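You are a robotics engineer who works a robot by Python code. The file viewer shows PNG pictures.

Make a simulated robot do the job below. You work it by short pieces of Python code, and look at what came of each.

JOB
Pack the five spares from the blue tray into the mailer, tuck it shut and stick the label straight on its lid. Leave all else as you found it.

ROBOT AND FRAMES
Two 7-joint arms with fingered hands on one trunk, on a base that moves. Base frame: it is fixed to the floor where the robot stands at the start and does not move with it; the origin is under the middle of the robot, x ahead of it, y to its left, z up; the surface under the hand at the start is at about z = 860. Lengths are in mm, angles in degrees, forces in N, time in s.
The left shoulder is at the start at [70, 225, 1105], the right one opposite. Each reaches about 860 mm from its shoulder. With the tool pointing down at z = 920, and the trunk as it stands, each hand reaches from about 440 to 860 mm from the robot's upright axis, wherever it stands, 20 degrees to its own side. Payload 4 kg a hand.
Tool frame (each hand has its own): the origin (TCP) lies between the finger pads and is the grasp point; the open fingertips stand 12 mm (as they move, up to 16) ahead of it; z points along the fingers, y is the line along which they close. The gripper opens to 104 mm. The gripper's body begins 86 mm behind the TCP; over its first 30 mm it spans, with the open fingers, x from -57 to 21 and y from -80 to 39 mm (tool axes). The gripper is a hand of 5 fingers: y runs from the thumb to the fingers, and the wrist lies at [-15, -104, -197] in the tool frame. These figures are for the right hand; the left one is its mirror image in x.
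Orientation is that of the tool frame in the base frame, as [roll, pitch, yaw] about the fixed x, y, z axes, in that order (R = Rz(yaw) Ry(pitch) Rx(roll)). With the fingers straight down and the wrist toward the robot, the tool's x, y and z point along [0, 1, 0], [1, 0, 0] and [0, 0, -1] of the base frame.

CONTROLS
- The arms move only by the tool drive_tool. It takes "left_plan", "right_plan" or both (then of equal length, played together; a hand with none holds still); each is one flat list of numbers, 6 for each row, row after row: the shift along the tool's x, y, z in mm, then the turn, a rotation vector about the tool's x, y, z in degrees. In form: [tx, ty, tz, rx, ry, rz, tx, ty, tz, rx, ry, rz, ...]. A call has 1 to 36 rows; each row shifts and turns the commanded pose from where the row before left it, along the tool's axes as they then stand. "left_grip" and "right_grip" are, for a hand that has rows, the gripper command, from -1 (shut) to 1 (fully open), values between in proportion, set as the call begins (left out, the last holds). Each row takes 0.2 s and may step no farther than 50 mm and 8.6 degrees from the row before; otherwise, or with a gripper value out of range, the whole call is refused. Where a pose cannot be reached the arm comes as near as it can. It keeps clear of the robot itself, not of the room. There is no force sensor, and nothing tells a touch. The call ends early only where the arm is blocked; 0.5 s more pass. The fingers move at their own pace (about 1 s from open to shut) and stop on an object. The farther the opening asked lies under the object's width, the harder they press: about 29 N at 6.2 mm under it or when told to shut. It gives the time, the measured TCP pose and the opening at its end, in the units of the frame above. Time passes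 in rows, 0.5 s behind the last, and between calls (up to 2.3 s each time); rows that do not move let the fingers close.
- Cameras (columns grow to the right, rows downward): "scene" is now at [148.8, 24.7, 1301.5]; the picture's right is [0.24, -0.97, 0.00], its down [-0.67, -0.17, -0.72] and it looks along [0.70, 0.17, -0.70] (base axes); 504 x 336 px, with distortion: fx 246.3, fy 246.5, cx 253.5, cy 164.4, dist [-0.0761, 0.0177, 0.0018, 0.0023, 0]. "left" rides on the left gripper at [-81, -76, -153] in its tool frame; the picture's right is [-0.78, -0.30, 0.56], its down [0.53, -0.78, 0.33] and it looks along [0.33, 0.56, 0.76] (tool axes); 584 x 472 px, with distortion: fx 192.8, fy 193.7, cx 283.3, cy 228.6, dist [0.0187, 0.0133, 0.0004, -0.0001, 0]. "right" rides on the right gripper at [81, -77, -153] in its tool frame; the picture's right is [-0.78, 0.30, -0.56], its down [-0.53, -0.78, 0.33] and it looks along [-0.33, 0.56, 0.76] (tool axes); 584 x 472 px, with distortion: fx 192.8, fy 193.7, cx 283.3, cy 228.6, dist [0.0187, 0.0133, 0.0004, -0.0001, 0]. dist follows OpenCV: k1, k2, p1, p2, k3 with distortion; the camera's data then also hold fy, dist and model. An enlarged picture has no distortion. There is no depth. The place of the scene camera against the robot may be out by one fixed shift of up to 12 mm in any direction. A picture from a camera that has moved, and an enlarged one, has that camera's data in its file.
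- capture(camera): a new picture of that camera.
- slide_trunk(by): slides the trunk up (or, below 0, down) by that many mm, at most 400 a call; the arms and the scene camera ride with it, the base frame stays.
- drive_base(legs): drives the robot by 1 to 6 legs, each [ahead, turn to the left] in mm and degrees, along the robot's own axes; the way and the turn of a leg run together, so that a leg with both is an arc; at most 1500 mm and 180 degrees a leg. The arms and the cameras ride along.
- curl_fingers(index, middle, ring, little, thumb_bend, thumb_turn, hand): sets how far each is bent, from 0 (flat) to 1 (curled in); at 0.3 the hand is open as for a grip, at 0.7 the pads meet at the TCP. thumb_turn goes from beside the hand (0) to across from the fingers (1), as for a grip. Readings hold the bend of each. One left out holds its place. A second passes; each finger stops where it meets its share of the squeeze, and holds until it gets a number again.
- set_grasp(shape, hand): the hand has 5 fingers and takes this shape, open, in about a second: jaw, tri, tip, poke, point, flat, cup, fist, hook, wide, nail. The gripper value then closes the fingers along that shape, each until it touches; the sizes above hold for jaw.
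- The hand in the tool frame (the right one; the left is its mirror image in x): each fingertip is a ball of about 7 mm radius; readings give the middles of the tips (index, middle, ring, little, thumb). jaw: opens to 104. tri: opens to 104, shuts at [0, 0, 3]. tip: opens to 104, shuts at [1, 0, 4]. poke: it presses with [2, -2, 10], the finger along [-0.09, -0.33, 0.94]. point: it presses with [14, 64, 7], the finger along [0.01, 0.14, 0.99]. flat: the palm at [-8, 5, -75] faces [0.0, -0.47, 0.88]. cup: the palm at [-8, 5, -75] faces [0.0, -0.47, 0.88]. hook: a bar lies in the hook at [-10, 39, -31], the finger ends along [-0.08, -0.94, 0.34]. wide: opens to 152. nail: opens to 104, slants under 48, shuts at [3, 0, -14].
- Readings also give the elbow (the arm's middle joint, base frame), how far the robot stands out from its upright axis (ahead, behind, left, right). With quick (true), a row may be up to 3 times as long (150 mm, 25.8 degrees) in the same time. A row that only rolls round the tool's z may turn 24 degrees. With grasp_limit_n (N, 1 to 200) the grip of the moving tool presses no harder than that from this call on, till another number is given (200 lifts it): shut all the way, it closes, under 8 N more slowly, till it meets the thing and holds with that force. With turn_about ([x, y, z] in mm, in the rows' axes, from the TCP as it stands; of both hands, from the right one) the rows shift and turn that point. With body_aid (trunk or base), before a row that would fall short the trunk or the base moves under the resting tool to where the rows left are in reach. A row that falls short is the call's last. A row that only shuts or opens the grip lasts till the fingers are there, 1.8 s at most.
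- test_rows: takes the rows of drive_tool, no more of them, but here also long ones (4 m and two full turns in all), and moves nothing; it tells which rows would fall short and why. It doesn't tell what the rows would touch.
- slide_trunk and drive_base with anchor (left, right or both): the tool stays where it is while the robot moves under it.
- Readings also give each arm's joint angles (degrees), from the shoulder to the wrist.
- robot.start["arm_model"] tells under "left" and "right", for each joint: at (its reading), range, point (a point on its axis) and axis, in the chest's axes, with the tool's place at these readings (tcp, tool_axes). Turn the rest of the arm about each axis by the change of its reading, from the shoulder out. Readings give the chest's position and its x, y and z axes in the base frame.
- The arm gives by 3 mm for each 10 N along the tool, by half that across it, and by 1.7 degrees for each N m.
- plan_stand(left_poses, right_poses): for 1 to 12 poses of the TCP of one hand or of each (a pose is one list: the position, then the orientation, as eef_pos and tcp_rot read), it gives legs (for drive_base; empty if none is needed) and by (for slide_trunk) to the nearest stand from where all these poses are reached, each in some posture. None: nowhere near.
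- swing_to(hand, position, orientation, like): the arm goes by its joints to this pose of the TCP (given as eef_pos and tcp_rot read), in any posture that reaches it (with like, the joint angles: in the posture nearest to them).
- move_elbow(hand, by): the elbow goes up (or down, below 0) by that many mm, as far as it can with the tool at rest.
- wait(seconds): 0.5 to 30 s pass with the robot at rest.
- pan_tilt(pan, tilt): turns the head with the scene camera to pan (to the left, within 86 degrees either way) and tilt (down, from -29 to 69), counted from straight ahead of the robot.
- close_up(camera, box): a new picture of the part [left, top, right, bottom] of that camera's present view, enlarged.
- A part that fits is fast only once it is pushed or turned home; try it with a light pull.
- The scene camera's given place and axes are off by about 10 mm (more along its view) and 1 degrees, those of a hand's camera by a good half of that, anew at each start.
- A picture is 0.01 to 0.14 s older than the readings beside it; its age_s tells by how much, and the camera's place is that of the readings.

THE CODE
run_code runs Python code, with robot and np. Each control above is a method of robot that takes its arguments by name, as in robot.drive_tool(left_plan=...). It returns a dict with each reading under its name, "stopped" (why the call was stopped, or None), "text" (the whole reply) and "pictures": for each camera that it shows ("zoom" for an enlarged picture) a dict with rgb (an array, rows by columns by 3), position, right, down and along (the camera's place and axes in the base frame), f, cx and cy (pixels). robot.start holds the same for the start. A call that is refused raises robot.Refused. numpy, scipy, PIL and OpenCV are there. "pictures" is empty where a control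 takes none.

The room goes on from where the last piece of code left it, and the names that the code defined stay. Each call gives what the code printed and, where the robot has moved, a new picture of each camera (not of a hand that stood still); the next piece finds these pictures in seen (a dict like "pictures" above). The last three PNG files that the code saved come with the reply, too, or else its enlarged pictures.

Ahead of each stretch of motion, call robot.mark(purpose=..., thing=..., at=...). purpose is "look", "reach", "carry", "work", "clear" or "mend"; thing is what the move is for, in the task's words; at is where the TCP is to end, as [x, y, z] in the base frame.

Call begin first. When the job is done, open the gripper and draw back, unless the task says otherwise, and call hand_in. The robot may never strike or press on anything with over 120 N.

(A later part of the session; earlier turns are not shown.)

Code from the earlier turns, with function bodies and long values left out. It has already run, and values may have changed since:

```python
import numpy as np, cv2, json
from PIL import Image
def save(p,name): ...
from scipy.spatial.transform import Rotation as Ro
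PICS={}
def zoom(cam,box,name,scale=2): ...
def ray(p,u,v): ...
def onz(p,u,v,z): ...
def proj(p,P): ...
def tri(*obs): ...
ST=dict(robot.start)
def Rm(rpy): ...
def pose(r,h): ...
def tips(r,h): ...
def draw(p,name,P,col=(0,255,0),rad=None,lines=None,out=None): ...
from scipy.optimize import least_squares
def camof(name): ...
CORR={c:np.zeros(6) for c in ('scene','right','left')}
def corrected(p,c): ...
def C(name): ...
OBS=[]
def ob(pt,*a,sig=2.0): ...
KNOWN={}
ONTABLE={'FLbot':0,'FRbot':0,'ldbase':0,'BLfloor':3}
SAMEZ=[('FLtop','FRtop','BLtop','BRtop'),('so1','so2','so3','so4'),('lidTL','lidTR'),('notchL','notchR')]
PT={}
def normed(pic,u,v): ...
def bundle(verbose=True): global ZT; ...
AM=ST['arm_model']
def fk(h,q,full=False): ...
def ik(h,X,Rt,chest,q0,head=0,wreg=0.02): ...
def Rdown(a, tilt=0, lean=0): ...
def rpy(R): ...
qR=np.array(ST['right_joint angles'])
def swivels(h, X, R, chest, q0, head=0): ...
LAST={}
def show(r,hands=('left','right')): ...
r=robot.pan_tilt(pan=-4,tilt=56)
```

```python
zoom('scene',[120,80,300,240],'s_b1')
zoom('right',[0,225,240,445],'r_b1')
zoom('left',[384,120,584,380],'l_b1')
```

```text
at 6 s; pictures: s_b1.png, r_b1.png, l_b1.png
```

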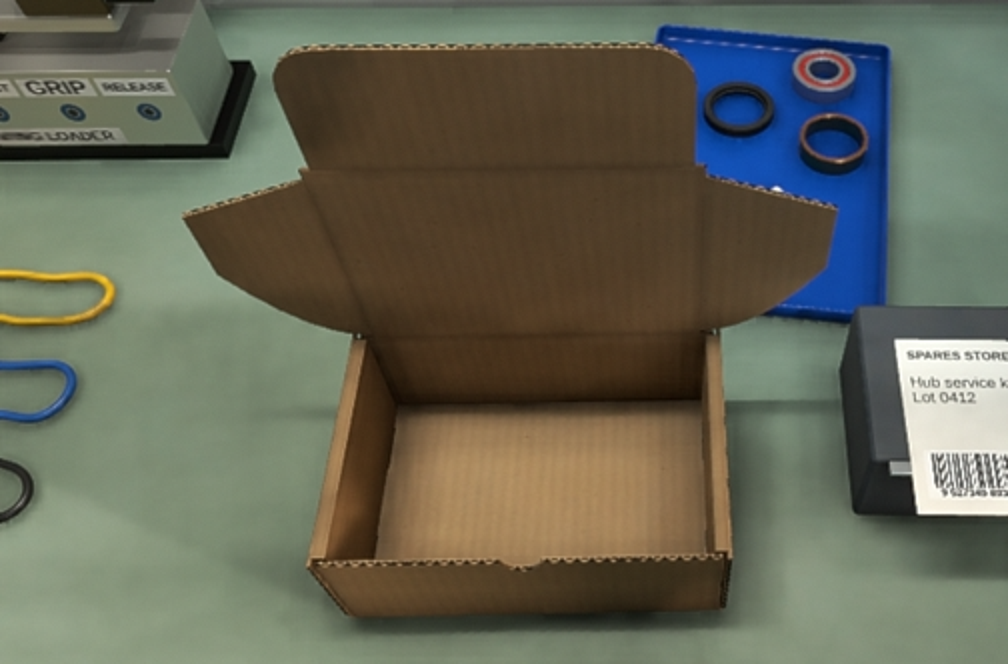

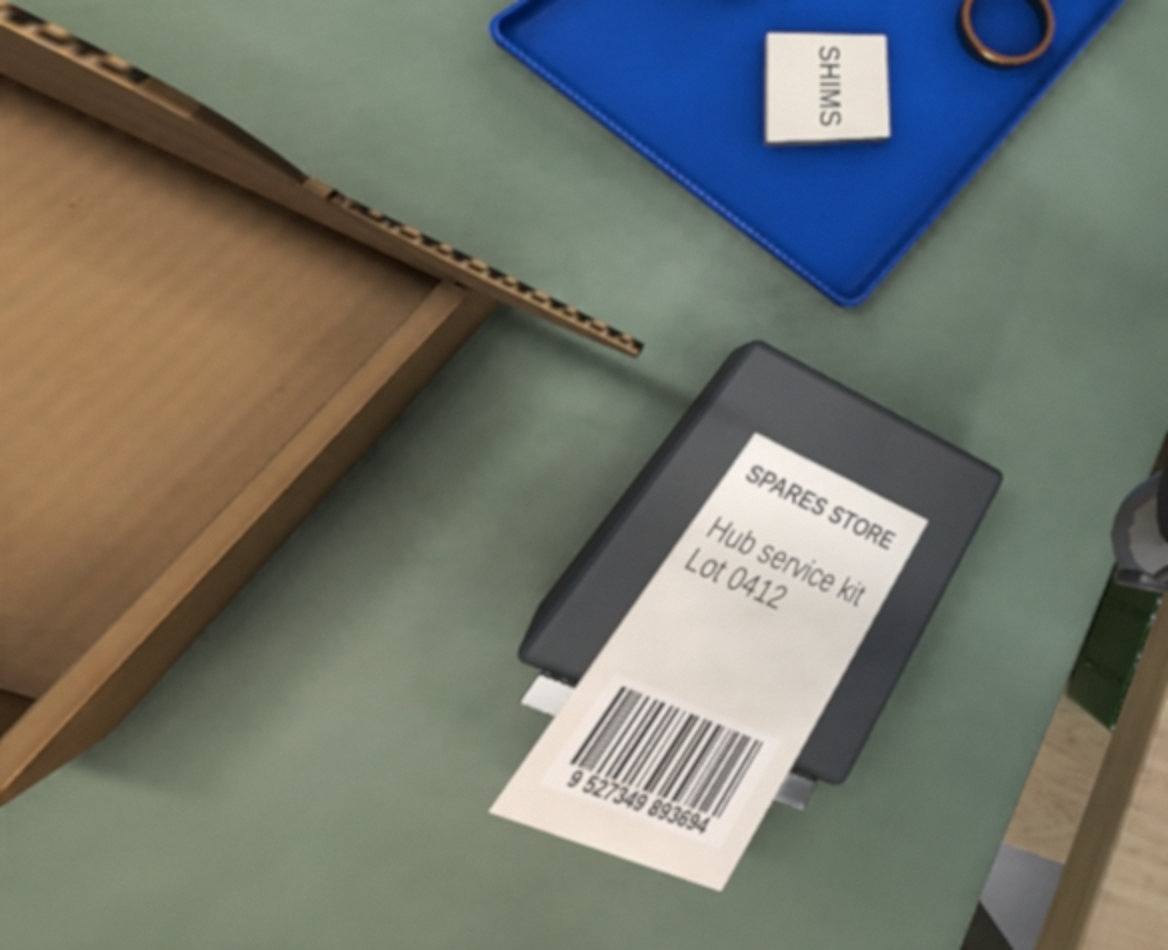

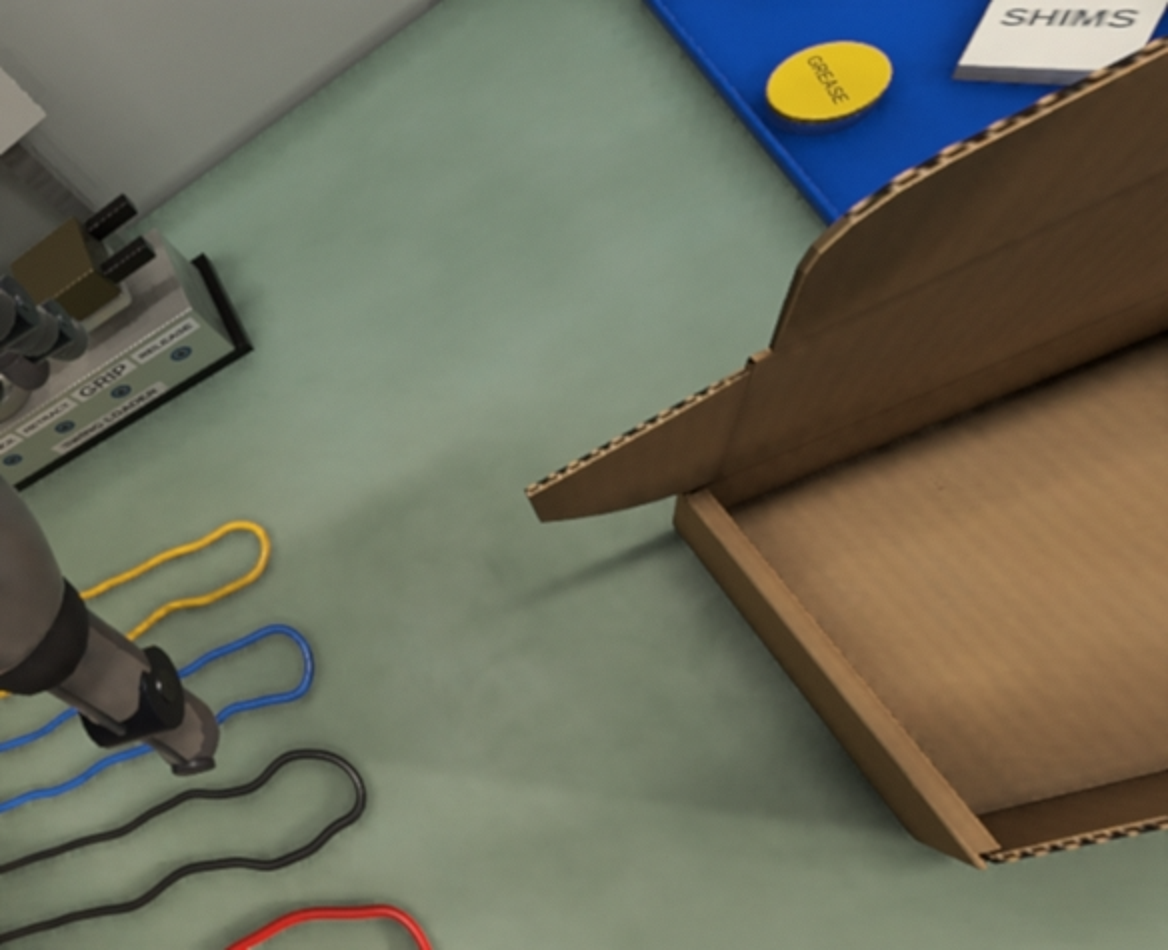

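```python
ob('shimA',('r_t1',566,780));ob('shimB',('r_t1',331,790),('r_b1',767,142));ob('shimC',('r_t1',559,587),('l_t1',901,570),('r_tray',557,546));ob('shimD',('r_t1',331,582),('l_t1',820,726))
ob('trayBR',('r_t1',1096,420),('l_t1',860,127),('s_t1',540,72),sig=5);ob('trayBL',('r_t1',665,0),('l_t1',220,500),('s_t1',273,48),('r_tray',578,59),sig=5)
ob('labTL',('s_t1',545,412),('r_b1',756,433));ob('labTR',('s_t1',691,413),('r_b1',928,521),('s_lab',650,206));ob('labBL',('s_t1',572,614),('r_b1',489,812));ob('labBR',('s_t1',735,615),('r_b1',723,890))
ob('barL',('s_t1',541,570),('r_b1',522,705),sig=3);ob('barR',('s_t1',750,571),('r_b1',805,809),sig=3)
ob('wingR',('s_t1',481,261),('s_b1',838,209),('r_b1',641,350),sig=3);ob('wingL',('s_b1',183,216),('l_b1',527,495),sig=3)
ob('lidTL',('s_b1',299,169),('l_b1',751,361),sig=3);ob('lidTR',('s_b1',707,166),('s_t1',328,210),sig=3)
ob('FLtop',('s_b1',309,560),('l_b1',980,865),sig=4);ob('FRtop',('s_b1',733,555),sig=4);ob('FLbot',('s_b1',346,614),sig=4);ob('FRbot',('s_b1',726,607),sig=4)
ob('BLtop',('s_b1',352,339),('l_b1',678,497),sig=3);ob('BRtop',('s_b1',721,334),('s_t1',344,405),sig=3);ob('BLfloor',('s_b1',397,404),sig=3)
ob('notchL',('s_b1',500,563),sig=3);ob('notchR',('s_b1',541,562),sig=3)
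ob('so4',('s_b1',149,111),('l_b1',181,353));ob('so3',('s_b1',72,112),('l_b1',121,391));ob('so2',('l_b1',64,427));ob('ldbase',('s_b1',229,158),('l_b1',253,349),sig=3)
ob('brg',('r_t1',921,376),('l_t1',738,286),('s_t1',465,99),('r_tray',844,456),sig=3)
ob('bush',('r_t1',794,557),('l_t1',961,376),('s_t1',476,179),('r_tray',758,579),sig=3)
ob('grease',('r_t1',257,408),('l_t1',604,752),sig=3)
ob('seal',('r_t1',661,317),('l_t1',579,500),('s_t1',366,143),sig=3)
SAMEZ+= [('shimA','shimB','shimC','shimD'),('trayBR','trayBL')]
SH=np.zeros(3); GC={}
def gkey(n): return (camof(n),)+tuple(np.round(PICS[n]['position'],1))
def corr2(n,c,sh,g):
    q=corrected(PICS[n],c+g)
    if camof(n)=='scene': q['position']=q['position']+sh
    return q
def C(n): return corr2(n,CORR[camof(n)],SH,GC.get(gkey(n),np.zeros(6)))
def bundle(verbose=True):
    global ZT,SH
    names=sorted({o[1] for o in OBS}); idx={n:i for i,n in enumerate(names)}
    X0=[KNOWN[n] if n in KNOWN else PT[n] if n in PT else tri(*[(C(o[0]),o[2],o[3]) for o in OBS if o[1]==n])[0] for n in names]
    cams=['scene','right','left']; pics=sorted({o[0] for o in OBS}); gs=sorted({gkey(n) for n in pics}); gi={g:i for i,g in enumerate(gs)}
    o0=22+6*len(gs)
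    x0=np.concatenate([CORR[c] for c in cams]+[[860.],SH]+[GC.get(g,np.zeros(6)) for g in gs]+X0)
    nm=np.array([normed(o[0],o[2],o[3]) for o in OBS]); pi=np.array([pics.index(o[0]) for o in OBS]); xi=np.array([idx[o[1]] for o in OBS])
    w=np.array([PICS[o[0]]['f']*PICS[o[0]].get('scale',1)/o[4] for o in OBS])
    rep={}
    for n in pics: rep.setdefault(gkey(n),n)
    pg=np.array([gi[gkey(o[0])] for o in OBS])
    def f(x,split=False):
        cc={c:x[6*i:6*i+6] for i,c in enumerate(cams)}; X=x[o0:].reshape(-1,3); G=x[22:o0].reshape(-1,6)
        Q=[corr2(rep[g],cc[g[0]],x[19:22],G[gi[g]]) for g in gs]
        Pp=np.array([q['position'] for q in Q])[pg];A=np.array([[q['right'],q['down'],q['along']] for q in Q])[pg]
        c=np.einsum('nij,nj->ni',A,X[xi]-Pp); e=(c[:,:2]/c[:,2:]-nm)*w[:,None]
        if split: return e
        r=list(e.ravel())+list(cc['scene']/np.array([6,6,10,.8,.8,.8]))+list(x[19:22]/6)+list(cc['right']/np.array([4,4,6,.5,.5,.5]))+list(cc['left']/np.array([4,4,6,.5,.5,.5]))+list((G/np.array([.7,.7,.7,.08,.08,.08])).ravel())
        r.append((x[18]-860)/5)
        for n in names:
            if n in KNOWN: r+=list((X[idx[n]]-KNOWN[n])/1.0)
            if n in ONTABLE: r.append((X[idx[n]][2]-x[18]-ONTABLE[n])/1.0)
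        for g in SAMEZ:
            for a in g[1:]: r.append((X[idx[a]][2]-X[idx[g[0]]][2])/1.0)
        return np.array(r)
    s=least_squares(f,x0,loss='soft_l1',f_scale=1.5,max_nfev=25)
    for i,c in enumerate(cams): CORR[c]=s.x[6*i:6*i+6]
    ZT=s.x[18];SH=s.x[19:22]
    for g in gs: GC[g]=s.x[22+6*gi[g]:28+6*gi[g]]
    for n in names: PT[n]=s.x[o0:].reshape(-1,3)[idx[n]]
    if verbose:
        print('cost',s.cost,'ZT',ZT,'SH',SH)
        for c in cams: print(c,np.round(CORR[c],2).tolist())
        print('big',[(o[0],o[1],np.round(a*o[4],1).tolist()) for o,a in zip(OBS,f(s.x,True)) if np.linalg.norm(a)>1.5])
bundle()
for n in PT:
    if n not in KNOWN: print(n,PT[n])
```

```text
cost 24.722100112363503 ZT 860.8994348840047 SH [-0.8 -5.4 -4.2]
scene [3.32, 7.96, -3.84, -0.04, 0.57, -0.13]
right [1.46, -3.9, 7.12, 0.35, -0.04, -0.38]
left [-0.04, 4.96, -10.11, 0.07, 0.02, 0.18]
big [('l_b1', 'BLtop', [2.4, -5.5])]
BLfloor [702.7 147.5 863.8]
BLtop [707.5 155.8 938.4]
BRtop [694.7 -62.8 939.2]
FLbot [563.4 162.1 861. ]
FLtop [563.8 161.9 939. ]
FRbot [552.  -54.9 861. ]
FRtop [552.2 -55.3 939.3]
barL [ 596.3 -149.7  932.4]
barR [ 589.  -249.5  932.3]
blkFLb [ 607.1 -142.1  860.8]
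blkR [1096.8  486.7 1059.6]
labBL [ 571.7 -159.1  934.1]
labBR [ 565.8 -235.5  933.7]
labTL [ 685.5 -168.5  934.9]
ldbase [943.9 300.5 860.8]
lidTL [ 706.1  143.8 1078.7]
lidTR [ 695.6  -51.1 1079.1]
notchL [559.   64.9 937.7]
notchR [557.7  42.8 937.8]
shimA [ 826.2 -154.5  874.7]
shimB [ 796.2 -108.4  874.7]
signBR [1089.3  318.  1040. ]
so1 [953.3 509.3 909.8]
so2 [950.8 453.4 909.8]
so3 [948.  397.3 909.9]
so4 [945.2 341.3 909.7]
trayBR [1024.6 -239.6  875.1]
wingL [ 709.1  212.1 1047.4]
wingR [ 692.1 -119.1 1047.7]
yelR [1096.1  486.4 1104. ]
brg [ 996.1 -179.5  878.3]
bush [ 915.7 -174.9  879.2]
grease [870.1 -39.8 881.2]
labTR [ 679.3 -244.4  935.2]
seal [ 962.8 -104.7  874.1]
shimC [ 872.4 -124.8  874.8]
shimD [842.1 -78.6 874.8]
trayBL [1064.2  -47.5  875.1]
at 6 s; pictures: none, as the robot has not moved
```

```python
T=C('r_t1')
def circfit(p,uv,z):
    P=np.array([onz(p,u,v,z)[:2] for u,v in uv]); A=np.c_[2*P,np.ones(len(P))]; s=np.linalg.lstsq(A,(P**2).sum(1),rcond=None)[0]
    return s[:2],2*np.sqrt(s[2]+s[:2]@s[:2])
print('grease',circfit(T,[(147,400),(245,323),(366,415),(270,497),(180,346),(335,478)],881.2))
print('brg',circfit(T,[(846,366),(905,303),(996,385),(935,448)],878.3))
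print('bush',circfit(T,[(706,545),(785,473),(882,565),(800,641)],879.2))
print('seal',circfit(T,[(563,305),(645,233),(759,328),(675,401)],874))
def circ(c,d,z): t=np.linspace(0,2*np.pi,40); return np.c_[c[0]+d/2*np.cos(t),c[1]+d/2*np.sin(t),np.full(40,z)]
OBJ={'grease':((870.1,-39.8),50,881.2),'brg':((996.1,-179.5),47,878.3),'bush':((915.7,-174.9),50,879.2),'seal':((962.6,-104.6),55,872)}
ln=[circ(c,d,zz) for c,d,z in OBJ.values() for zz in (z,864)]
sh=np.array([PT[k] for k in ('shimA','shimB','shimD','shimC','shimA')]); s2=sh.copy(); s2[:,2]=864
ln+=[sh,s2]
draw(C('l_t1'),'o1',None,lines=ln);draw(C('r_tray'),'o2',None,lines=ln);draw(C('r_t1'),'o3',None,lines=ln)
Rb=C('r_b1');print('tray front corners',onz(Rb,490,27,875),onz(Rb,848,305,875))
print('block',[onz(Rb,u,v,933) for u,v in [(755,340),(1003,474),(843,783),(518,657)]])
```

```text
grease (array([870.4, -40.7]), np.float64(48.38435650911503))
brg (array([ 997.1, -179.7]), np.float64(52.07991189465638))
bush (array([ 916.5, -175.1]), np.float64(53.470623852631704))
seal (array([ 964.3, -105. ]), np.float64(57.11450398908088))
tray front corners [786.    8.5 875. ] [ 746.7 -180.2  875. ]
block [array([ 713.7, -149.6,  933. ]), array([ 704.6, -265.7,  933. ]), array([ 598. , -257.9,  933. ]), array([ 606.7, -141.4,  933. ])]
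at 6 s; pictures: o1.png, o2.png, o3.png
```

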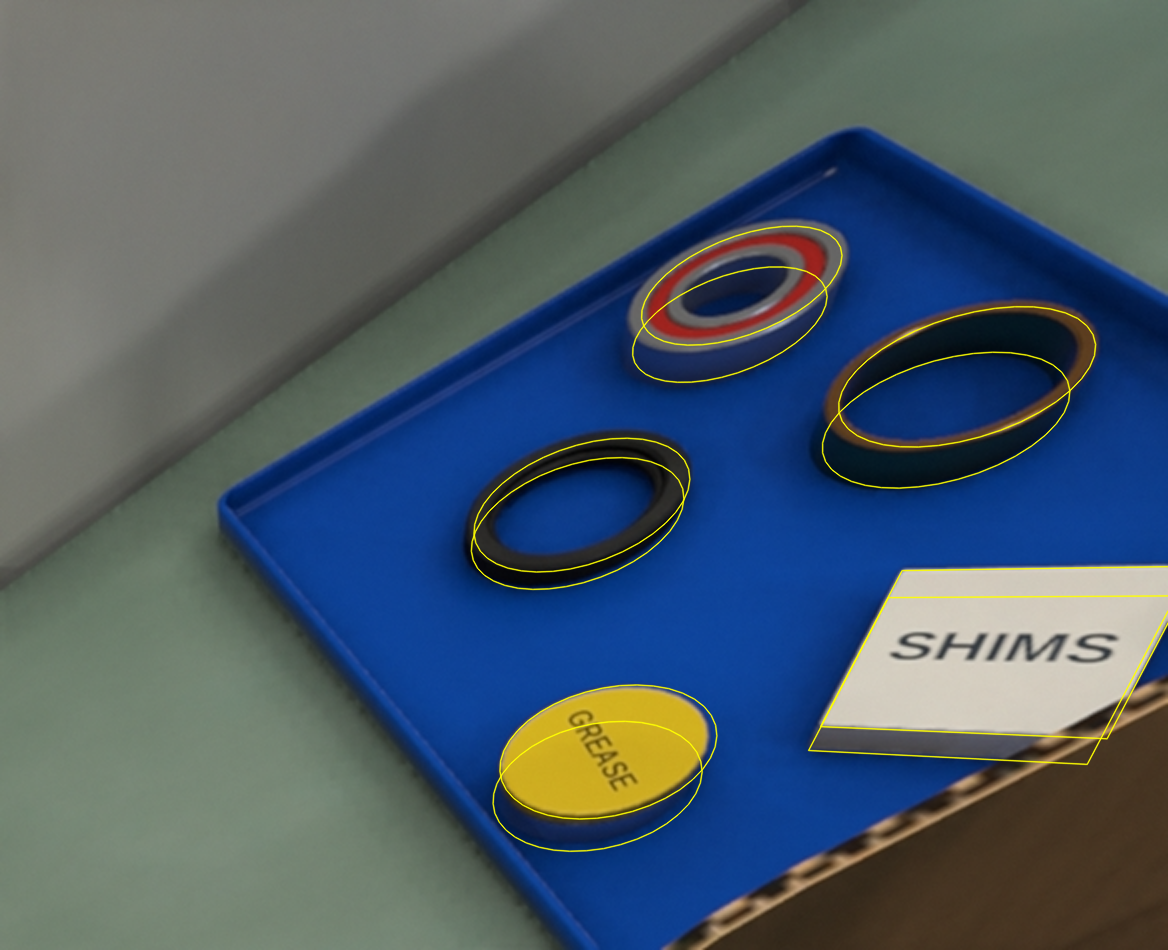

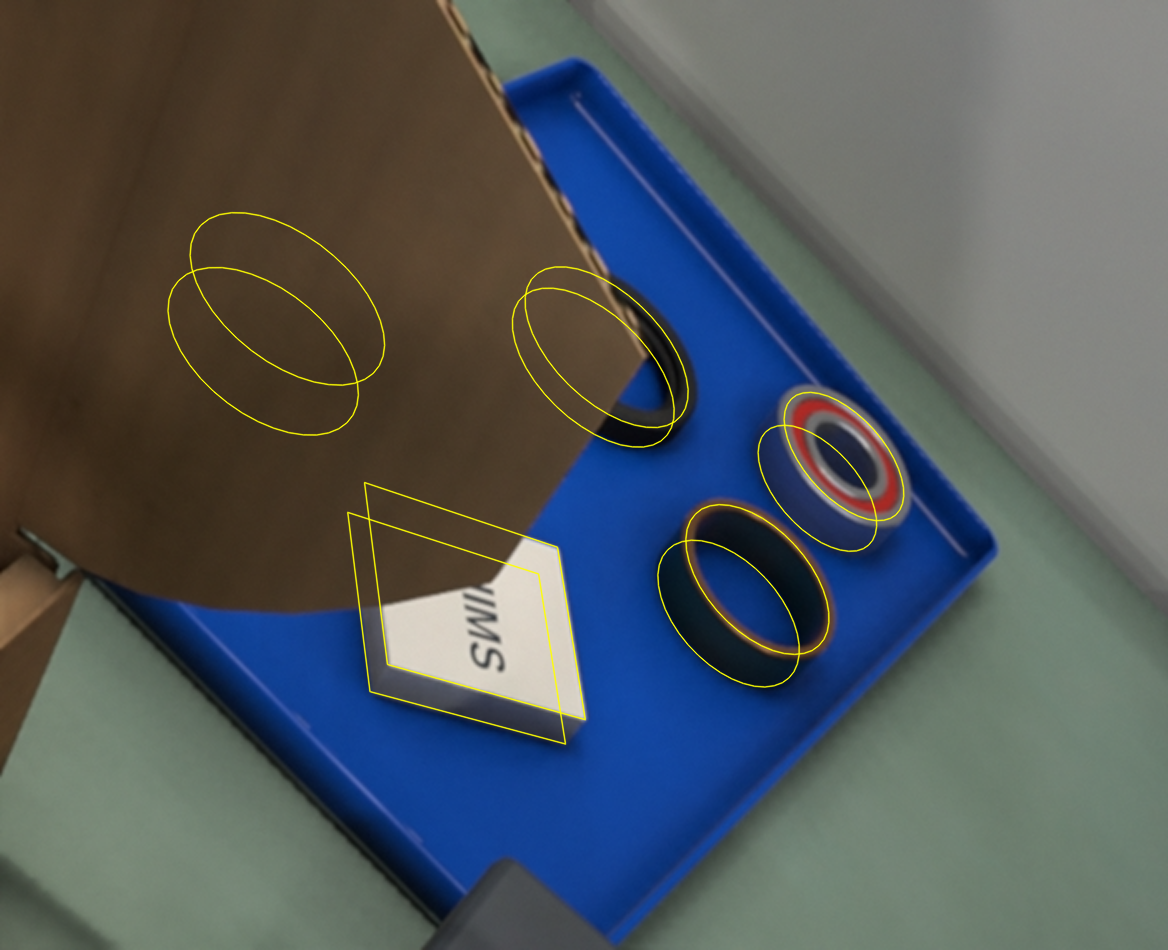

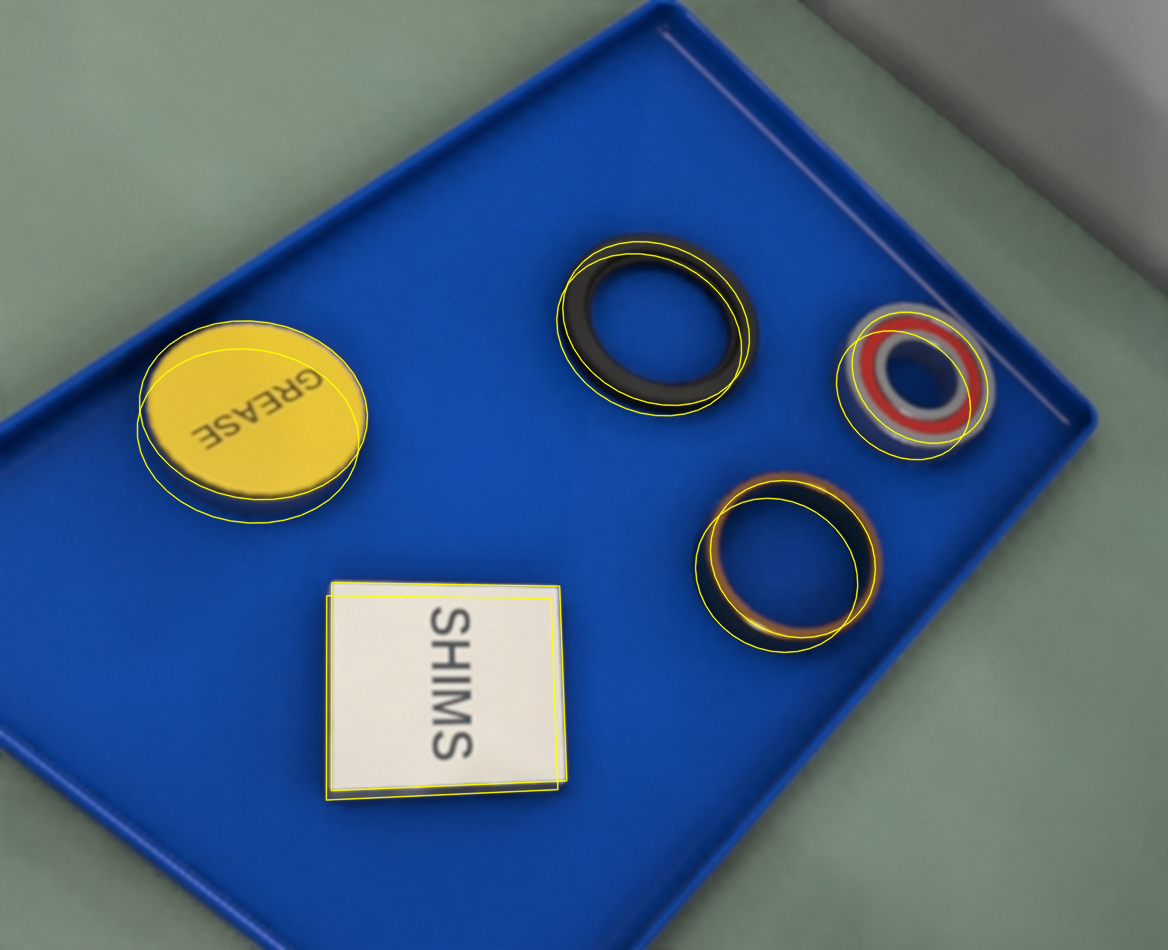

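```python
robot.mark(purpose='reach',thing='shim box (spare)',at=[834,-117,875])
r=robot.set_grasp(shape='tri',hand='right'); show(r,('right',)); print(r['right_fingertips'],r['right_bend'])
zoom('scene',[300,0,420,80],'s_h')
zoom('right',[220,170,420,370],'r_h')
```

```text
t 6.8 stopped None
right [752.2, -205.6, 1197.1] [-179.9, 0.0, 90.0] w 102.0 q [68.7, 37.6, -33.5, 115.5, 53.1, -115.3, 46.7] elb [555.5, -418.5, 1170.9]
[[7.8, 58.5, 3.2], [-8.7, 59.8, 4.3], [-25.0, -7.7, -50.1], [-36.8, -9.1, -56.1], [0.3, -59.9, 2.6]] [0.31, 0.3, 0.92, 0.92, 0.3, 0.97]
at 7 s; pictures: scene, s_h.png, r_h.png
```

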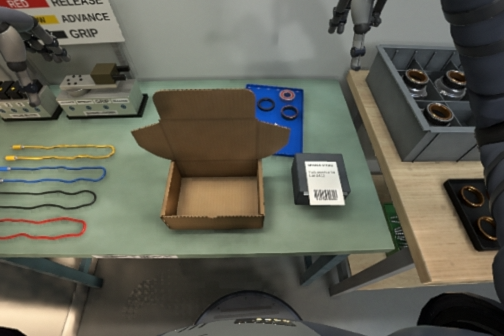

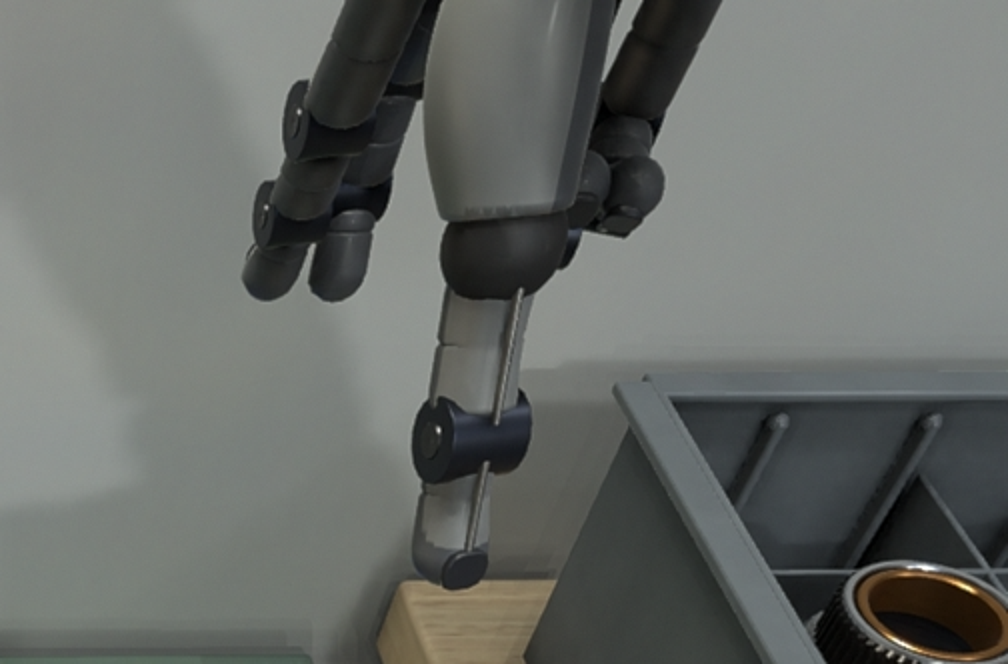

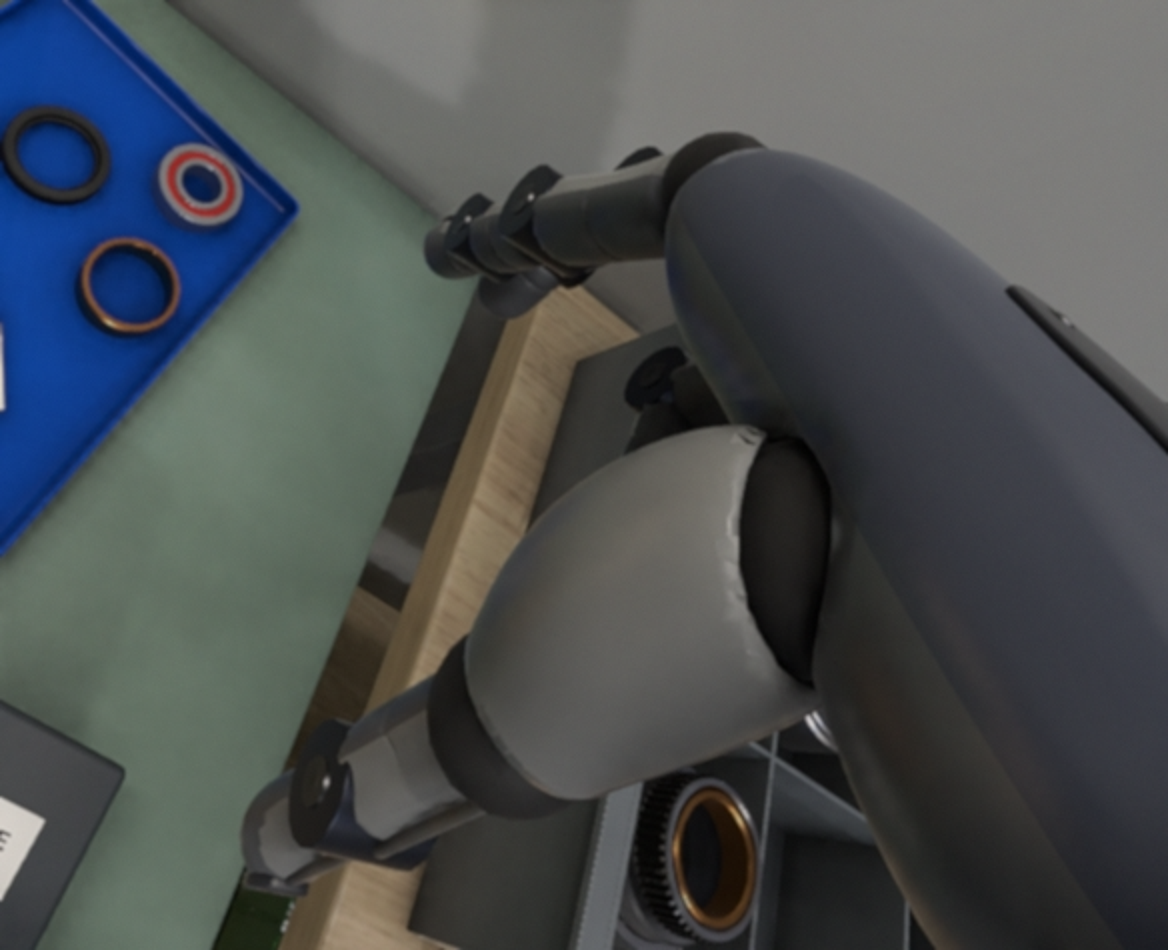

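```python
ax7=np.array([0,0.6,0.8]);W0=np.array([-15,-104,-197.])
def hand_spheres(h,w=104,ft=None):
    g=w/2+7
    S=[(W0,48),(W0+ax7*35,42),(W0+ax7*62,38),
       ((81+6,-77-10,-153-14),34),((45,-90,-175),18),
       ((-2,-35,-115),24),((-32,-35,-115),24),((2,-8,-100),21),((-35,-8,-100),21),((6,18,-85),17),((-16,18,-85),17),((-40,16,-88),17),
       ((0,-48,-85),20),((0,-50-0.1*(g-33),-62),17),((0,-g*0.65-21,-40),12),((0,-g*0.85-10,-20),10),((0,-g,3),7.5),
       ((8,g,3),7.5),((-9,g,4),7.5),((9,g*0.7+19,-18),9),((-9,g*0.7+19,-18),9),((9,g*0.35+30,-45),11),((-9,g*0.35+30,-45),11),
       ((-28,28,-35),11),((-44,26,-45),11),((-27,3,-28),9),((-40,0,-38),9)]
    c=np.array([s[0] for s in S],float); r=np.array([s[1] for s in S],float)
    if h=='left': c[:,0]*=-1
    return c,r
def drawsph(p,name,Cs,rs):
    s=p.get('scale',1); im=cv2.resize(np.asarray(p['rgb']).astype(np.uint8),None,fx=s,fy=s,interpolation=cv2.INTER_CUBIC).copy()
    for X,r in zip(Cs,rs):
        d=X-p['position']; 
        if d@p['along']<=r: continue
        n=d/np.linalg.norm(d); a=np.cross(n,[0,0,1.]);a/=np.linalg.norm(a);b=np.cross(n,a);t=np.linspace(0,2*np.pi,30)
        cv2.polylines(im,[np.round(proj(p,X+r*(np.outer(np.cos(t),a)+np.outer(np.sin(t),b)))).astype(np.int32)],False,(0,255,0),1,cv2.LINE_AA)
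    Image.fromarray(im).save(name+'.png')
p,R=pose(ST,'right');c,r=hand_spheres('right');drawsph(C('s_side'),'o1',p+c@R.T,r)
p,R=pose(ST,'left');c,r=hand_spheres('left');q=C('s0');q['scale']=3;drawsph(q,'o2',p+c@R.T,r)
Image.open('o2.png').crop((0,0,760,700)).save('o2.png')
```

```text
at 7 s; pictures: o1.png, o2.png
```

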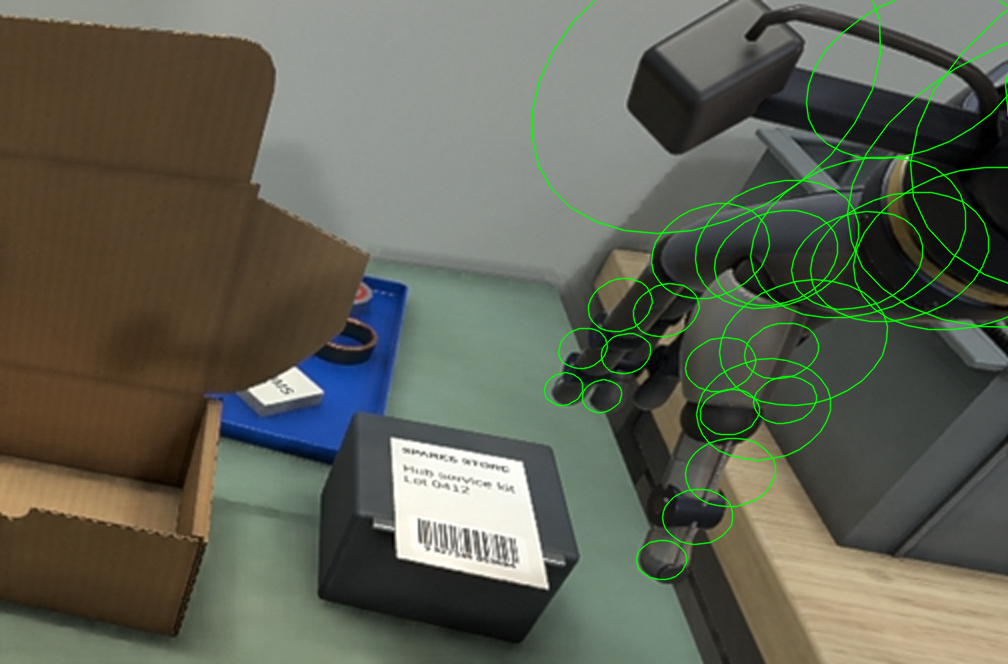

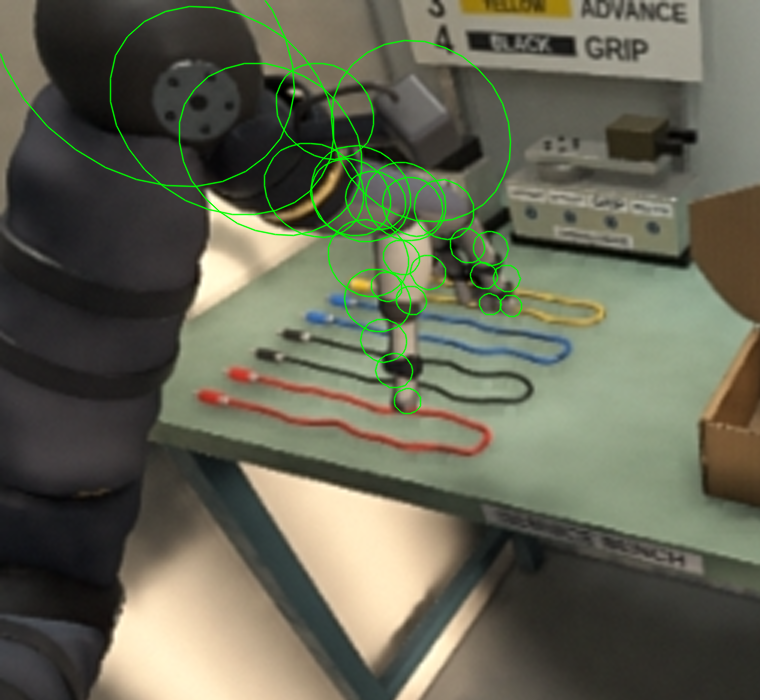

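```python
from scipy.spatial import cKDTree
from scipy.spatial.transform import Slerp
from matplotlib.path import Path as _P
```

```text
Traceback (most recent call last):
  File "code19", line 4, in <module>
    from matplotlib.path import Path as _P
ModuleNotFoundError: No module named 'matplotlib'
at 7 s; pictures: none, as the robot has not moved
```

```python
def hand_spheres(h,w=104):
    g=w/2+7
    S=[(W0,40),(W0+ax7*35,34),(W0+ax7*62,32),
       ((84,-83,-161),23),((45,-88,-170),16),
       ((-2,-35,-115),22),((-32,-35,-115),22),((2,-8,-100),20),((-35,-8,-100),20),((6,18,-85),16),((-16,18,-85),16),((-40,16,-88),16),
       ((0,-42,-85),18),((0,-43-0.2*(g-33),-62),15),((0,-g*0.65-17,-40),11),((0,-g*0.85-7,-18),10),((0,-g,5),7.5),
       ((8,g,6),7.5),((-9,g,6),7.5),((9,g*0.7+19,-18),9),((-9,g*0.7+19,-18),9),((9,g*0.35+30,-45),11),((-9,g*0.35+30,-45),11),
       ((-28,28,-35),11),((-44,26,-45),11),((-27,3,-28),9),((-40,0,-38),9)]
    c=np.array([s[0] for s in S],float); r=np.array([s[1] for s in S],float)
    if h=='left': c[:,0]*=-1
    return c,r
BC=np.array([629.5,49.9,0]);BA=-3.05
BU=np.array([np.cos(np.radians(BA)),np.sin(np.radians(BA)),0]);BV=np.array([-BU[1],BU[0],0]);BZ=np.array([0,0,1.])
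def B(u,v,z): return BC+BU*u+BV*v+BZ*z
def toB(P): P=np.array(P)-BC; return np.stack([P@BU,P@BV,P@BZ],-1)
for k in ('FLtop','FRtop','BLtop','BRtop','lidTL','lidTR','wingL','wingR','BLfloor','notchL','notchR'): print(k,toB(PT[k]))
def quad(a,b,c,d,st=4):
    a,b,c,d=[np.array(x,float) for x in (a,b,c,d)]
    n=int(max(np.linalg.norm(b-a),np.linalg.norm(c-d))/st)+2;m=int(max(np.linalg.norm(d-a),np.linalg.norm(c-b))/st)+2
    s,t=np.meshgrid(np.linspace(0,1,n),np.linspace(0,1,m));s=s.reshape(-1,1);t=t.reshape(-1,1)
    return (1-t)*((1-s)*a+s*b)+t*((1-s)*d+s*c)
def walls(P,z0,z1): return np.vstack([quad([*P[i],z0],[*P[(i+1)%len(P)],z0],[*P[(i+1)%len(P)],z1],[*P[i],z1]) for i in range(len(P))])
ENV={}
def boxenv():
    ENV['box']=np.vstack([walls([B(u,v,0)[:2] for u,v in [(-a,-b),(-a,b),(a,b),(a,-b)]],862,939) for a,b in [(72.5,108.5),(69,98.5)]])
boxenv()
ENV['lid']=np.vstack([quad(B(u,-98,939),B(u,98,939),B(u,98,1152),B(u,-98,1152)) for u in (69,73)]+[quad(B(u,s*98,939),B(u,s*167,995),B(u,s*167,1049),B(u,s*98,1074)) for u in (69,73) for s in (1,-1)])
ENV['disp']=np.vstack([quad([714,-149,935],[705,-266,935],[598,-258,935],[607,-141,935]),walls([(714,-149),(705,-266),(598,-258),(607,-141)],861,935),quad(PT['labBL'],PT['labBR'],PT['labTR'],PT['labTL'])])
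ENV['tray']=walls([(788.5,5.5),(1061,-49.5),(1022.5,-236.5),(749.5,-178.5)],864,875)
ENV['bin']=np.vstack([quad([680,-433,1035],[1035,-445,1035],[1035,-800,1035],[680,-800,1035],8),walls([(680,-433),(1035,-445),(1035,-800),(680,-800)],886,1035)])
TREE={k:cKDTree(v) for k,v in ENV.items()}
def clear(h,X,R,w,keys=None):
    c,r=hand_spheres(h,w);Cw=X+c@R.T
    out={}
    for k in keys or TREE:
        d=TREE[k].query(Cw)[0]-r; out[k]=(round(float(d.min())),int(d.argmin()))
    return out
def armclear(J,keys=('lid','disp','bin','box')):
    t=np.linspace(0,1,12)[:,None]; P=np.vstack([J[3]+(J[5]-J[3])*t,J[1]+(J[3]-J[1])*t]); r=np.r_[np.linspace(54,38,12),np.full(12,55)]
    return {k:round(float((TREE[k].query(P)[0]-r).min())) for k in keys if k in TREE}
def chk(h,X,R,w,j3s=(-95,-65,-35)):
    X=np.array(X,float); ch=np.array(LAST['chest position'])
    print(np.round(X),clear(h,X,R,w))
    for q,e in swivels(h,X,R,ch,LAST[h+'_joint angles']):
        if q[2] in j3s: print('    ',np.round(q),np.round(e),armclear(fk(h,q,True)[2]+ch))
chk('right',(834.2,-116.6,880),Rdown(122.8),68)
chk('right',(916.3,-175,880),Rdown(30),66)
for l in (-15,15): chk('right',(996.8,-179.6,881),Rdown(45,0,l),62)
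for l in (-10,0,10): chk('right',(870.3,-40.3,881),Rdown(10,0,l),60)
chk('right',(964,-105,880),Rdown(15),68)
for a in (-3,15,30,45): chk('right',B(3,36,880),Rdown(a),66,(-65,))
for a in (-3,15,30): chk('right',B(3,-26,880),Rdown(a),66,(-65,))
```

```text
FLtop [-71.6 108.3 939. ]
FRtop [ -71.6 -109.1  939.3]
BLtop [ 72.3 109.9 938.4]
BRtop [  71.1 -109.1  939.2]
lidTL [  71.5   97.8 1078.7]
lidTR [  71.4  -97.4 1079.1]
wingL [  70.9  166.2 1047.4]
wingR [  71.5 -165.5 1047.7]
BLfloor [ 67.9 101.3 863.8]
notchL [-71.2  11.2 937.7]
notchR [-71.3 -10.9 937.8]
[ 834. -117.  880.] {'box': (97, 19), 'lid': (100, 21), 'disp': (99, 21), 'tray': (28, 17), 'bin': (182, 3)}
     [  75.   11.  -95.   28.  126.  -85. -112.] [ 614. -267. 1167.] {'lid': 100, 'disp': 148, 'bin': 162, 'box': 210}
     [  68.   10.  -65.   28.   97.  -92. -109.] [ 606. -262. 1139.] {'lid': 89, 'disp': 132, 'bin': 155, 'box': 199}
     [  63.    5.  -35.   28.   67.  -99. -110.] [ 599. -243. 1118.] {'lid': 71, 'disp': 120, 'bin': 163, 'box': 183}
[ 916. -175.  880.] {'box': (145, 3), 'lid': (88, 3), 'disp': (115, 3), 'tray': (4, 16), 'bin': (162, 0)}
     [ 74.  32. -95.  64.  80. -35.   5.] [ 576. -385. 1174.] {'lid': 138, 'disp': 137, 'bin': 97, 'box': 226}
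     [ 59.  30. -65.  64.  64. -49.  -1.] [ 555. -375. 1110.] {'lid': 130, 'disp': 115, 'bin': 76, 'box': 222}
     [ 47.  21. -35.  64.  46. -61. -12.] [ 537. -331. 1052.] {'lid': 113, 'disp': 82, 'bin': 94, 'box': 205}
[ 997. -180.  881.] {'box': (171, 3), 'lid': (138, 3), 'disp': (136, 3), 'tray': (0, 18), 'bin': (177, 0)}
     [ 75.  16. -95.  33.  99. -34. -39.] [ 609. -298. 1168.] {'lid': 124, 'disp': 147, 'bin': 138, 'box': 229}
     [ 67.  15. -65.  33.  72. -42. -40.] [ 599. -292. 1134.] {'lid': 112, 'disp': 128, 'bin': 127, 'box': 217}
     [ 60.  10. -35.  33.  48. -50. -46.] [ 591. -268. 1106.] {'lid': 93, 'disp': 112, 'bin': 136, 'box': 198}
[ 997. -180.  881.] {'box': (263, 3), 'lid': (212, 3), 'disp': (212, 3), 'tray': (2, 18), 'bin': (107, 0)}
[870. -40. 881.] {'box': (86, 3), 'lid': (27, 0), 'disp': (136, 2), 'tray': (2, 17), 'bin': (358, 26)}
     [ 72.  16. -95.  75.  37. -64.  62.] [ 606. -295. 1155.] {'lid': 8, 'disp': 126, 'bin': 142, 'box': 116}
     [ 54.  13. -65.  75.  20. -73.  44.] [ 566. -279. 1068.] {'lid': -18, 'disp': 82, 'bin': 140, 'box': 101}
     [ 38.  -1. -35.  75.  -2. -77.  22.] [ 515. -209. 1004.] {'lid': -41, 'disp': 31, 'bin': 223, 'box': 74}
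[870. -40. 881.] {'box': (103, 3), 'lid': (35, 0), 'disp': (123, 2), 'tray': (0, 17), 'bin': (325, 0)}
     [ 73.  20. -95.  77.  42. -55.  64.] [ 600. -320. 1158.] {'lid': 19, 'disp': 122, 'bin': 130, 'box': 120}
     [ 54.  17. -65.  77.  28. -66.  46.] [ 563. -305. 1073.] {'lid': -5, 'disp': 88, 'bin': 123, 'box': 112}
     [ 38.   4. -35.  77.  10. -73.  24.] [ 516. -237. 1006.] {'lid': -32, 'disp': 31, 'bin': 200, 'box': 89}
[870. -40. 881.] {'box': (114, 2), 'lid': (43, 0), 'disp': (112, 2), 'tray': (0, 17), 'bin': (292, 0)}
     [ 72.  24. -95.  77.  48. -45.  64.] [ 592. -342. 1158.] {'lid': 28, 'disp': 114, 'bin': 122, 'box': 124}
     [ 54.  21. -65.  77.  37. -57.  47.] [ 557. -327. 1076.] {'lid': 15, 'disp': 91, 'bin': 112, 'box': 121}
     [ 39.   9. -35.  77.  22. -68.  26.] [ 515. -263. 1008.] {'lid': -11, 'disp': 33, 'bin': 180, 'box': 103}
[ 964. -105.  880.] {'box': (171, 3), 'lid': (138, 0), 'disp': (169, 0), 'tray': (35, 20), 'bin': (256, 0)}
     [ 75.  16. -95.  48.  67. -39.  29.] [ 609. -295. 1167.] {'lid': 84, 'disp': 142, 'bin': 149, 'box': 186}
     [ 63.  14. -65.  48.  47. -50.  20.] [ 592. -285. 1114.] {'lid': 65, 'disp': 116, 'bin': 134, 'box': 171}
     [ 54.   6. -35.  48.  27. -57.   7.] [ 573. -248. 1072.] {'lid': 39, 'disp': 84, 'bin': 161, 'box': 147}
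[634.  86. 880.] {'box': (10, 20), 'lid': (15, 22), 'disp': (174, 24), 'tray': (121, 20), 'bin': (463, 24)}
     [  25.   -2.  -65.  106.  -13. -103.   64.] [ 443. -197.  958.] {'lid': 132, 'disp': 71, 'bin': 279, 'box': 56}
[634.  86. 880.] {'box': (10, 20), 'lid': (15, 22), 'disp': (174, 6), 'tray': (124, 24), 'bin': (460, 0)}
     [ 27.   4. -65. 110.  -3. -94.  52.] [ 454. -232.  962.] {'lid': 123, 'disp': 60, 'bin': 247, 'box': 59}
[634.  86. 880.] {'box': (9, 24), 'lid': (14, 24), 'disp': (170, 6), 'tray': (121, 24), 'bin': (433, 0)}
     [ 29.   9. -65. 111.   8. -86.  41.] [ 467. -259.  972.] {'lid': 107, 'disp': 50, 'bin': 220, 'box': 64}
[634.  86. 880.] {'box': (5, 24), 'lid': (10, 11), 'disp': (161, 2), 'tray': (123, 24), 'bin': (410, 0)}
     [ 33.  13. -65. 111.  20. -78.  28.] [ 482. -281.  985.] {'lid': 87, 'disp': 45, 'bin': 195, 'box': 72}
[631.  24. 880.] {'box': (10, 20), 'lid': (15, 22), 'disp': (112, 24), 'tray': (103, 20), 'bin': (401, 24)}
     [  25.   10.  -65.  116.   -7. -104.   66.] [ 447. -263.  961.] {'lid': 132, 'disp': 66, 'bin': 234, 'box': 71}
[631.  24. 880.] {'box': (10, 20), 'lid': (15, 22), 'disp': (116, 6), 'tray': (105, 20), 'bin': (401, 6)}
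     [ 28.  16. -65. 119.   3. -93.  54.] [ 455. -299.  973.] {'lid': 123, 'disp': 62, 'bin': 207, 'box': 81}
[631.  24. 880.] {'box': (9, 24), 'lid': (14, 24), 'disp': (112, 6), 'tray': (109, 24), 'bin': (375, 0)}
     [ 30.  21. -65. 120.  13. -83.  43.] [ 464. -327.  987.] {'lid': 107, 'disp': 62, 'bin': 186, 'box': 88}
at 7 s; pictures: none, as the robot has not moved
```

```python
CMD={}
def cur(h): return pose(LAST,h)
def dense(wps,rad=40):
    # wps: list of (X,R[,corner radius]); returns dense poses with rounded corners
    P=[np.array(w[0],float) for w in wps]; Rs=Ro.from_matrix(np.array([w[1] for w in wps])); n=len(P)
    L=[max(np.linalg.norm(P[i+1]-P[i]),1e-6) for i in range(n-1)]
    sl=Slerp(np.arange(n),Rs)
    def lin(s):
        i=min(int(s),n-2); return P[i]+(P[i+1]-P[i])*(s-i)
    s=np.linspace(0,n-1,200*(n-1)+1); X=np.array([lin(a) for a in s]); Q=sl(s); Qm=Q.as_matrix()
    for i in range(1,n-1):
        r=wps[i][2] if len(wps[i])>2 else rad
        if r<=0: continue
        a=min(r/L[i-1],0.5);b=min(r/L[i],0.5); A,Bq=lin(i-a),lin(i+b); Ra,Rb_,Rc=sl(i-a),sl(i+b),Rs[i]
        va=(Rc.inv()*Ra).as_rotvec();vb=(Rc.inv()*Rb_).as_rotvec()
        for k in np.where((s>i-a)&(s<i+b))[0]:
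            t=0.5*(s[k]-(i-a))/a if s[k]<i else 0.5+0.5*(s[k]-i)/b
            X[k]=(1-t)**2*A+2*t*(1-t)*P[i]+t*t*Bq; Qm[k]=(Rc*Ro.from_rotvec((1-t)**2*va+t*t*vb)).as_matrix()
    return X,Qm
def timed(X,Q,v=42,w=8.0,v0=12,v1=8,acc=14,n=None):
    dp=np.linalg.norm(np.diff(X,axis=0),axis=1); Rr_=Ro.from_matrix(Q); da=np.degrees((Rr_[:-1].inv()*Rr_[1:]).magnitude())
    ds=np.maximum(np.maximum(dp,da*v/w),1e-9); S=np.r_[0,np.cumsum(ds)]; Sm=(S[1:]+S[:-1])/2
    vel=np.minimum(v,np.minimum(np.sqrt(min(v0,v)**2+2*acc*Sm),np.sqrt(min(v1,v)**2+2*acc*(S[-1]-Sm))))
    T_=np.r_[0,np.cumsum(ds/vel)]; N=n or max(int(np.ceil(T_[-1])),1)
    k=np.interp(np.linspace(0,T_[-1],N+1)[1:],T_,np.arange(len(T_)))
    Xo=np.array([np.interp(k,np.arange(len(X)),X[:,j]) for j in range(3)]).T
    Qo=Slerp(np.arange(len(X)),Rr_)(np.clip(k,0,len(X)-1)).as_matrix()
    return list(zip(Xo,Qo))
def plan(h,wps,start=None,rad=40,**kw):
    st=start or cur(h); return [st]+timed(*dense([st]+list(wps),rad),**kw)
def rows(ps):
    out=[]
    for (p,R),(p2,R2) in zip(ps[:-1],ps[1:]): out+=list(R.T@(p2-p))+list(np.degrees(Ro.from_matrix(R.T@R2).as_rotvec()))
    return [float(x) for x in out]
def audit(h,ps,w,keys=None):
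    m={}
    for i,(X,R) in enumerate(ps):
        for k,(d,j) in clear(h,X,R,w,keys).items():
            if k not in m or d<m[k][0]: m[k]=(d,'row',i,'sph',j)
    print(len(ps)-1,'rows',m); print('  ',robot.test_rows(**{h+'_plan':rows(ps)})['text'].split('\n')[0][:400])
def gv(w): return float(np.clip(w/52-1,-1,1))
def go(h,ps,grip=None,**kw):
    a={h+'_plan':rows(ps)}
    if grip is not None: a[h+'_grip']=grip
    r=robot.drive_tool(**a,**kw); CMD[h]=ps[-1]; show(r,(h,)); print('   tips',r[h+'_fingertips'],' err',np.array(r[h+'_eef_pos'])-ps[-1][0]); return r
Rs=Rdown(122.8)
ps=plan('right',[((815,-150,1050),Rdown(95),80),((834.2,-116.6,960),Rs),((834.2,-116.6,905),Rs)])
audit('right',ps,80)
```

```text
19 rows {'box': (95, 'row', 18, 'sph', 19), 'lid': (94, 'row', 16, 'sph', 19), 'disp': (100, 'row', 19, 'sph', 21), 'tray': (32, 'row', 19, 'sph', 17), 'bin': (185, 'row', 19, 'sph', 3)}
   every row is in reach
at 7 s; pictures: scene
```

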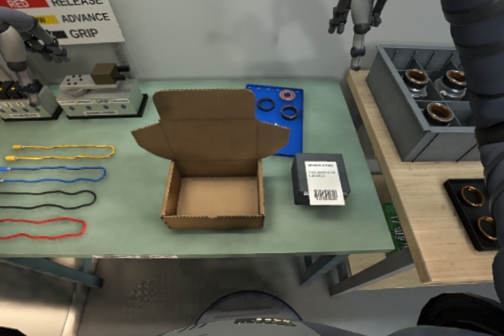

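```python
robot.mark(purpose='reach',thing='shim box (spare)',at=[834,-117,880])
r=go('right',ps,gv(70)); print(r['chest position'])
p=zoom('right',[190,150,370,370],'r_g1')
sh=np.array([PT[k] for k in ('shimA','shimB','shimD','shimC','shimA')])
draw(C('r_g1'),'r_g1',tips(r,'right')[[0,1,4]],rad=7,lines=[sh])
```

```text
t 11.1 stopped None
right [832.7, -117.4, 903.7] [-180.0, 0.0, -147.2] w 70.1 q [65.5, 10.3, -51.2, 33.8, 84.8, -97.4, -105.2] elb [599.8, -268.4, 1128.0]
   tips [[9.1, 42.2, 4.9], [-9.0, 43.0, 4.0], [-24.9, -6.8, -55.6], [-36.8, -8.0, -62.1], [-0.8, -43.4, 3.7]]  err [-1.5 -0.8 -1.3]
[228.5, 0.8, 1254.0]
at 11 s; pictures: scene, right, r_g1.png
```

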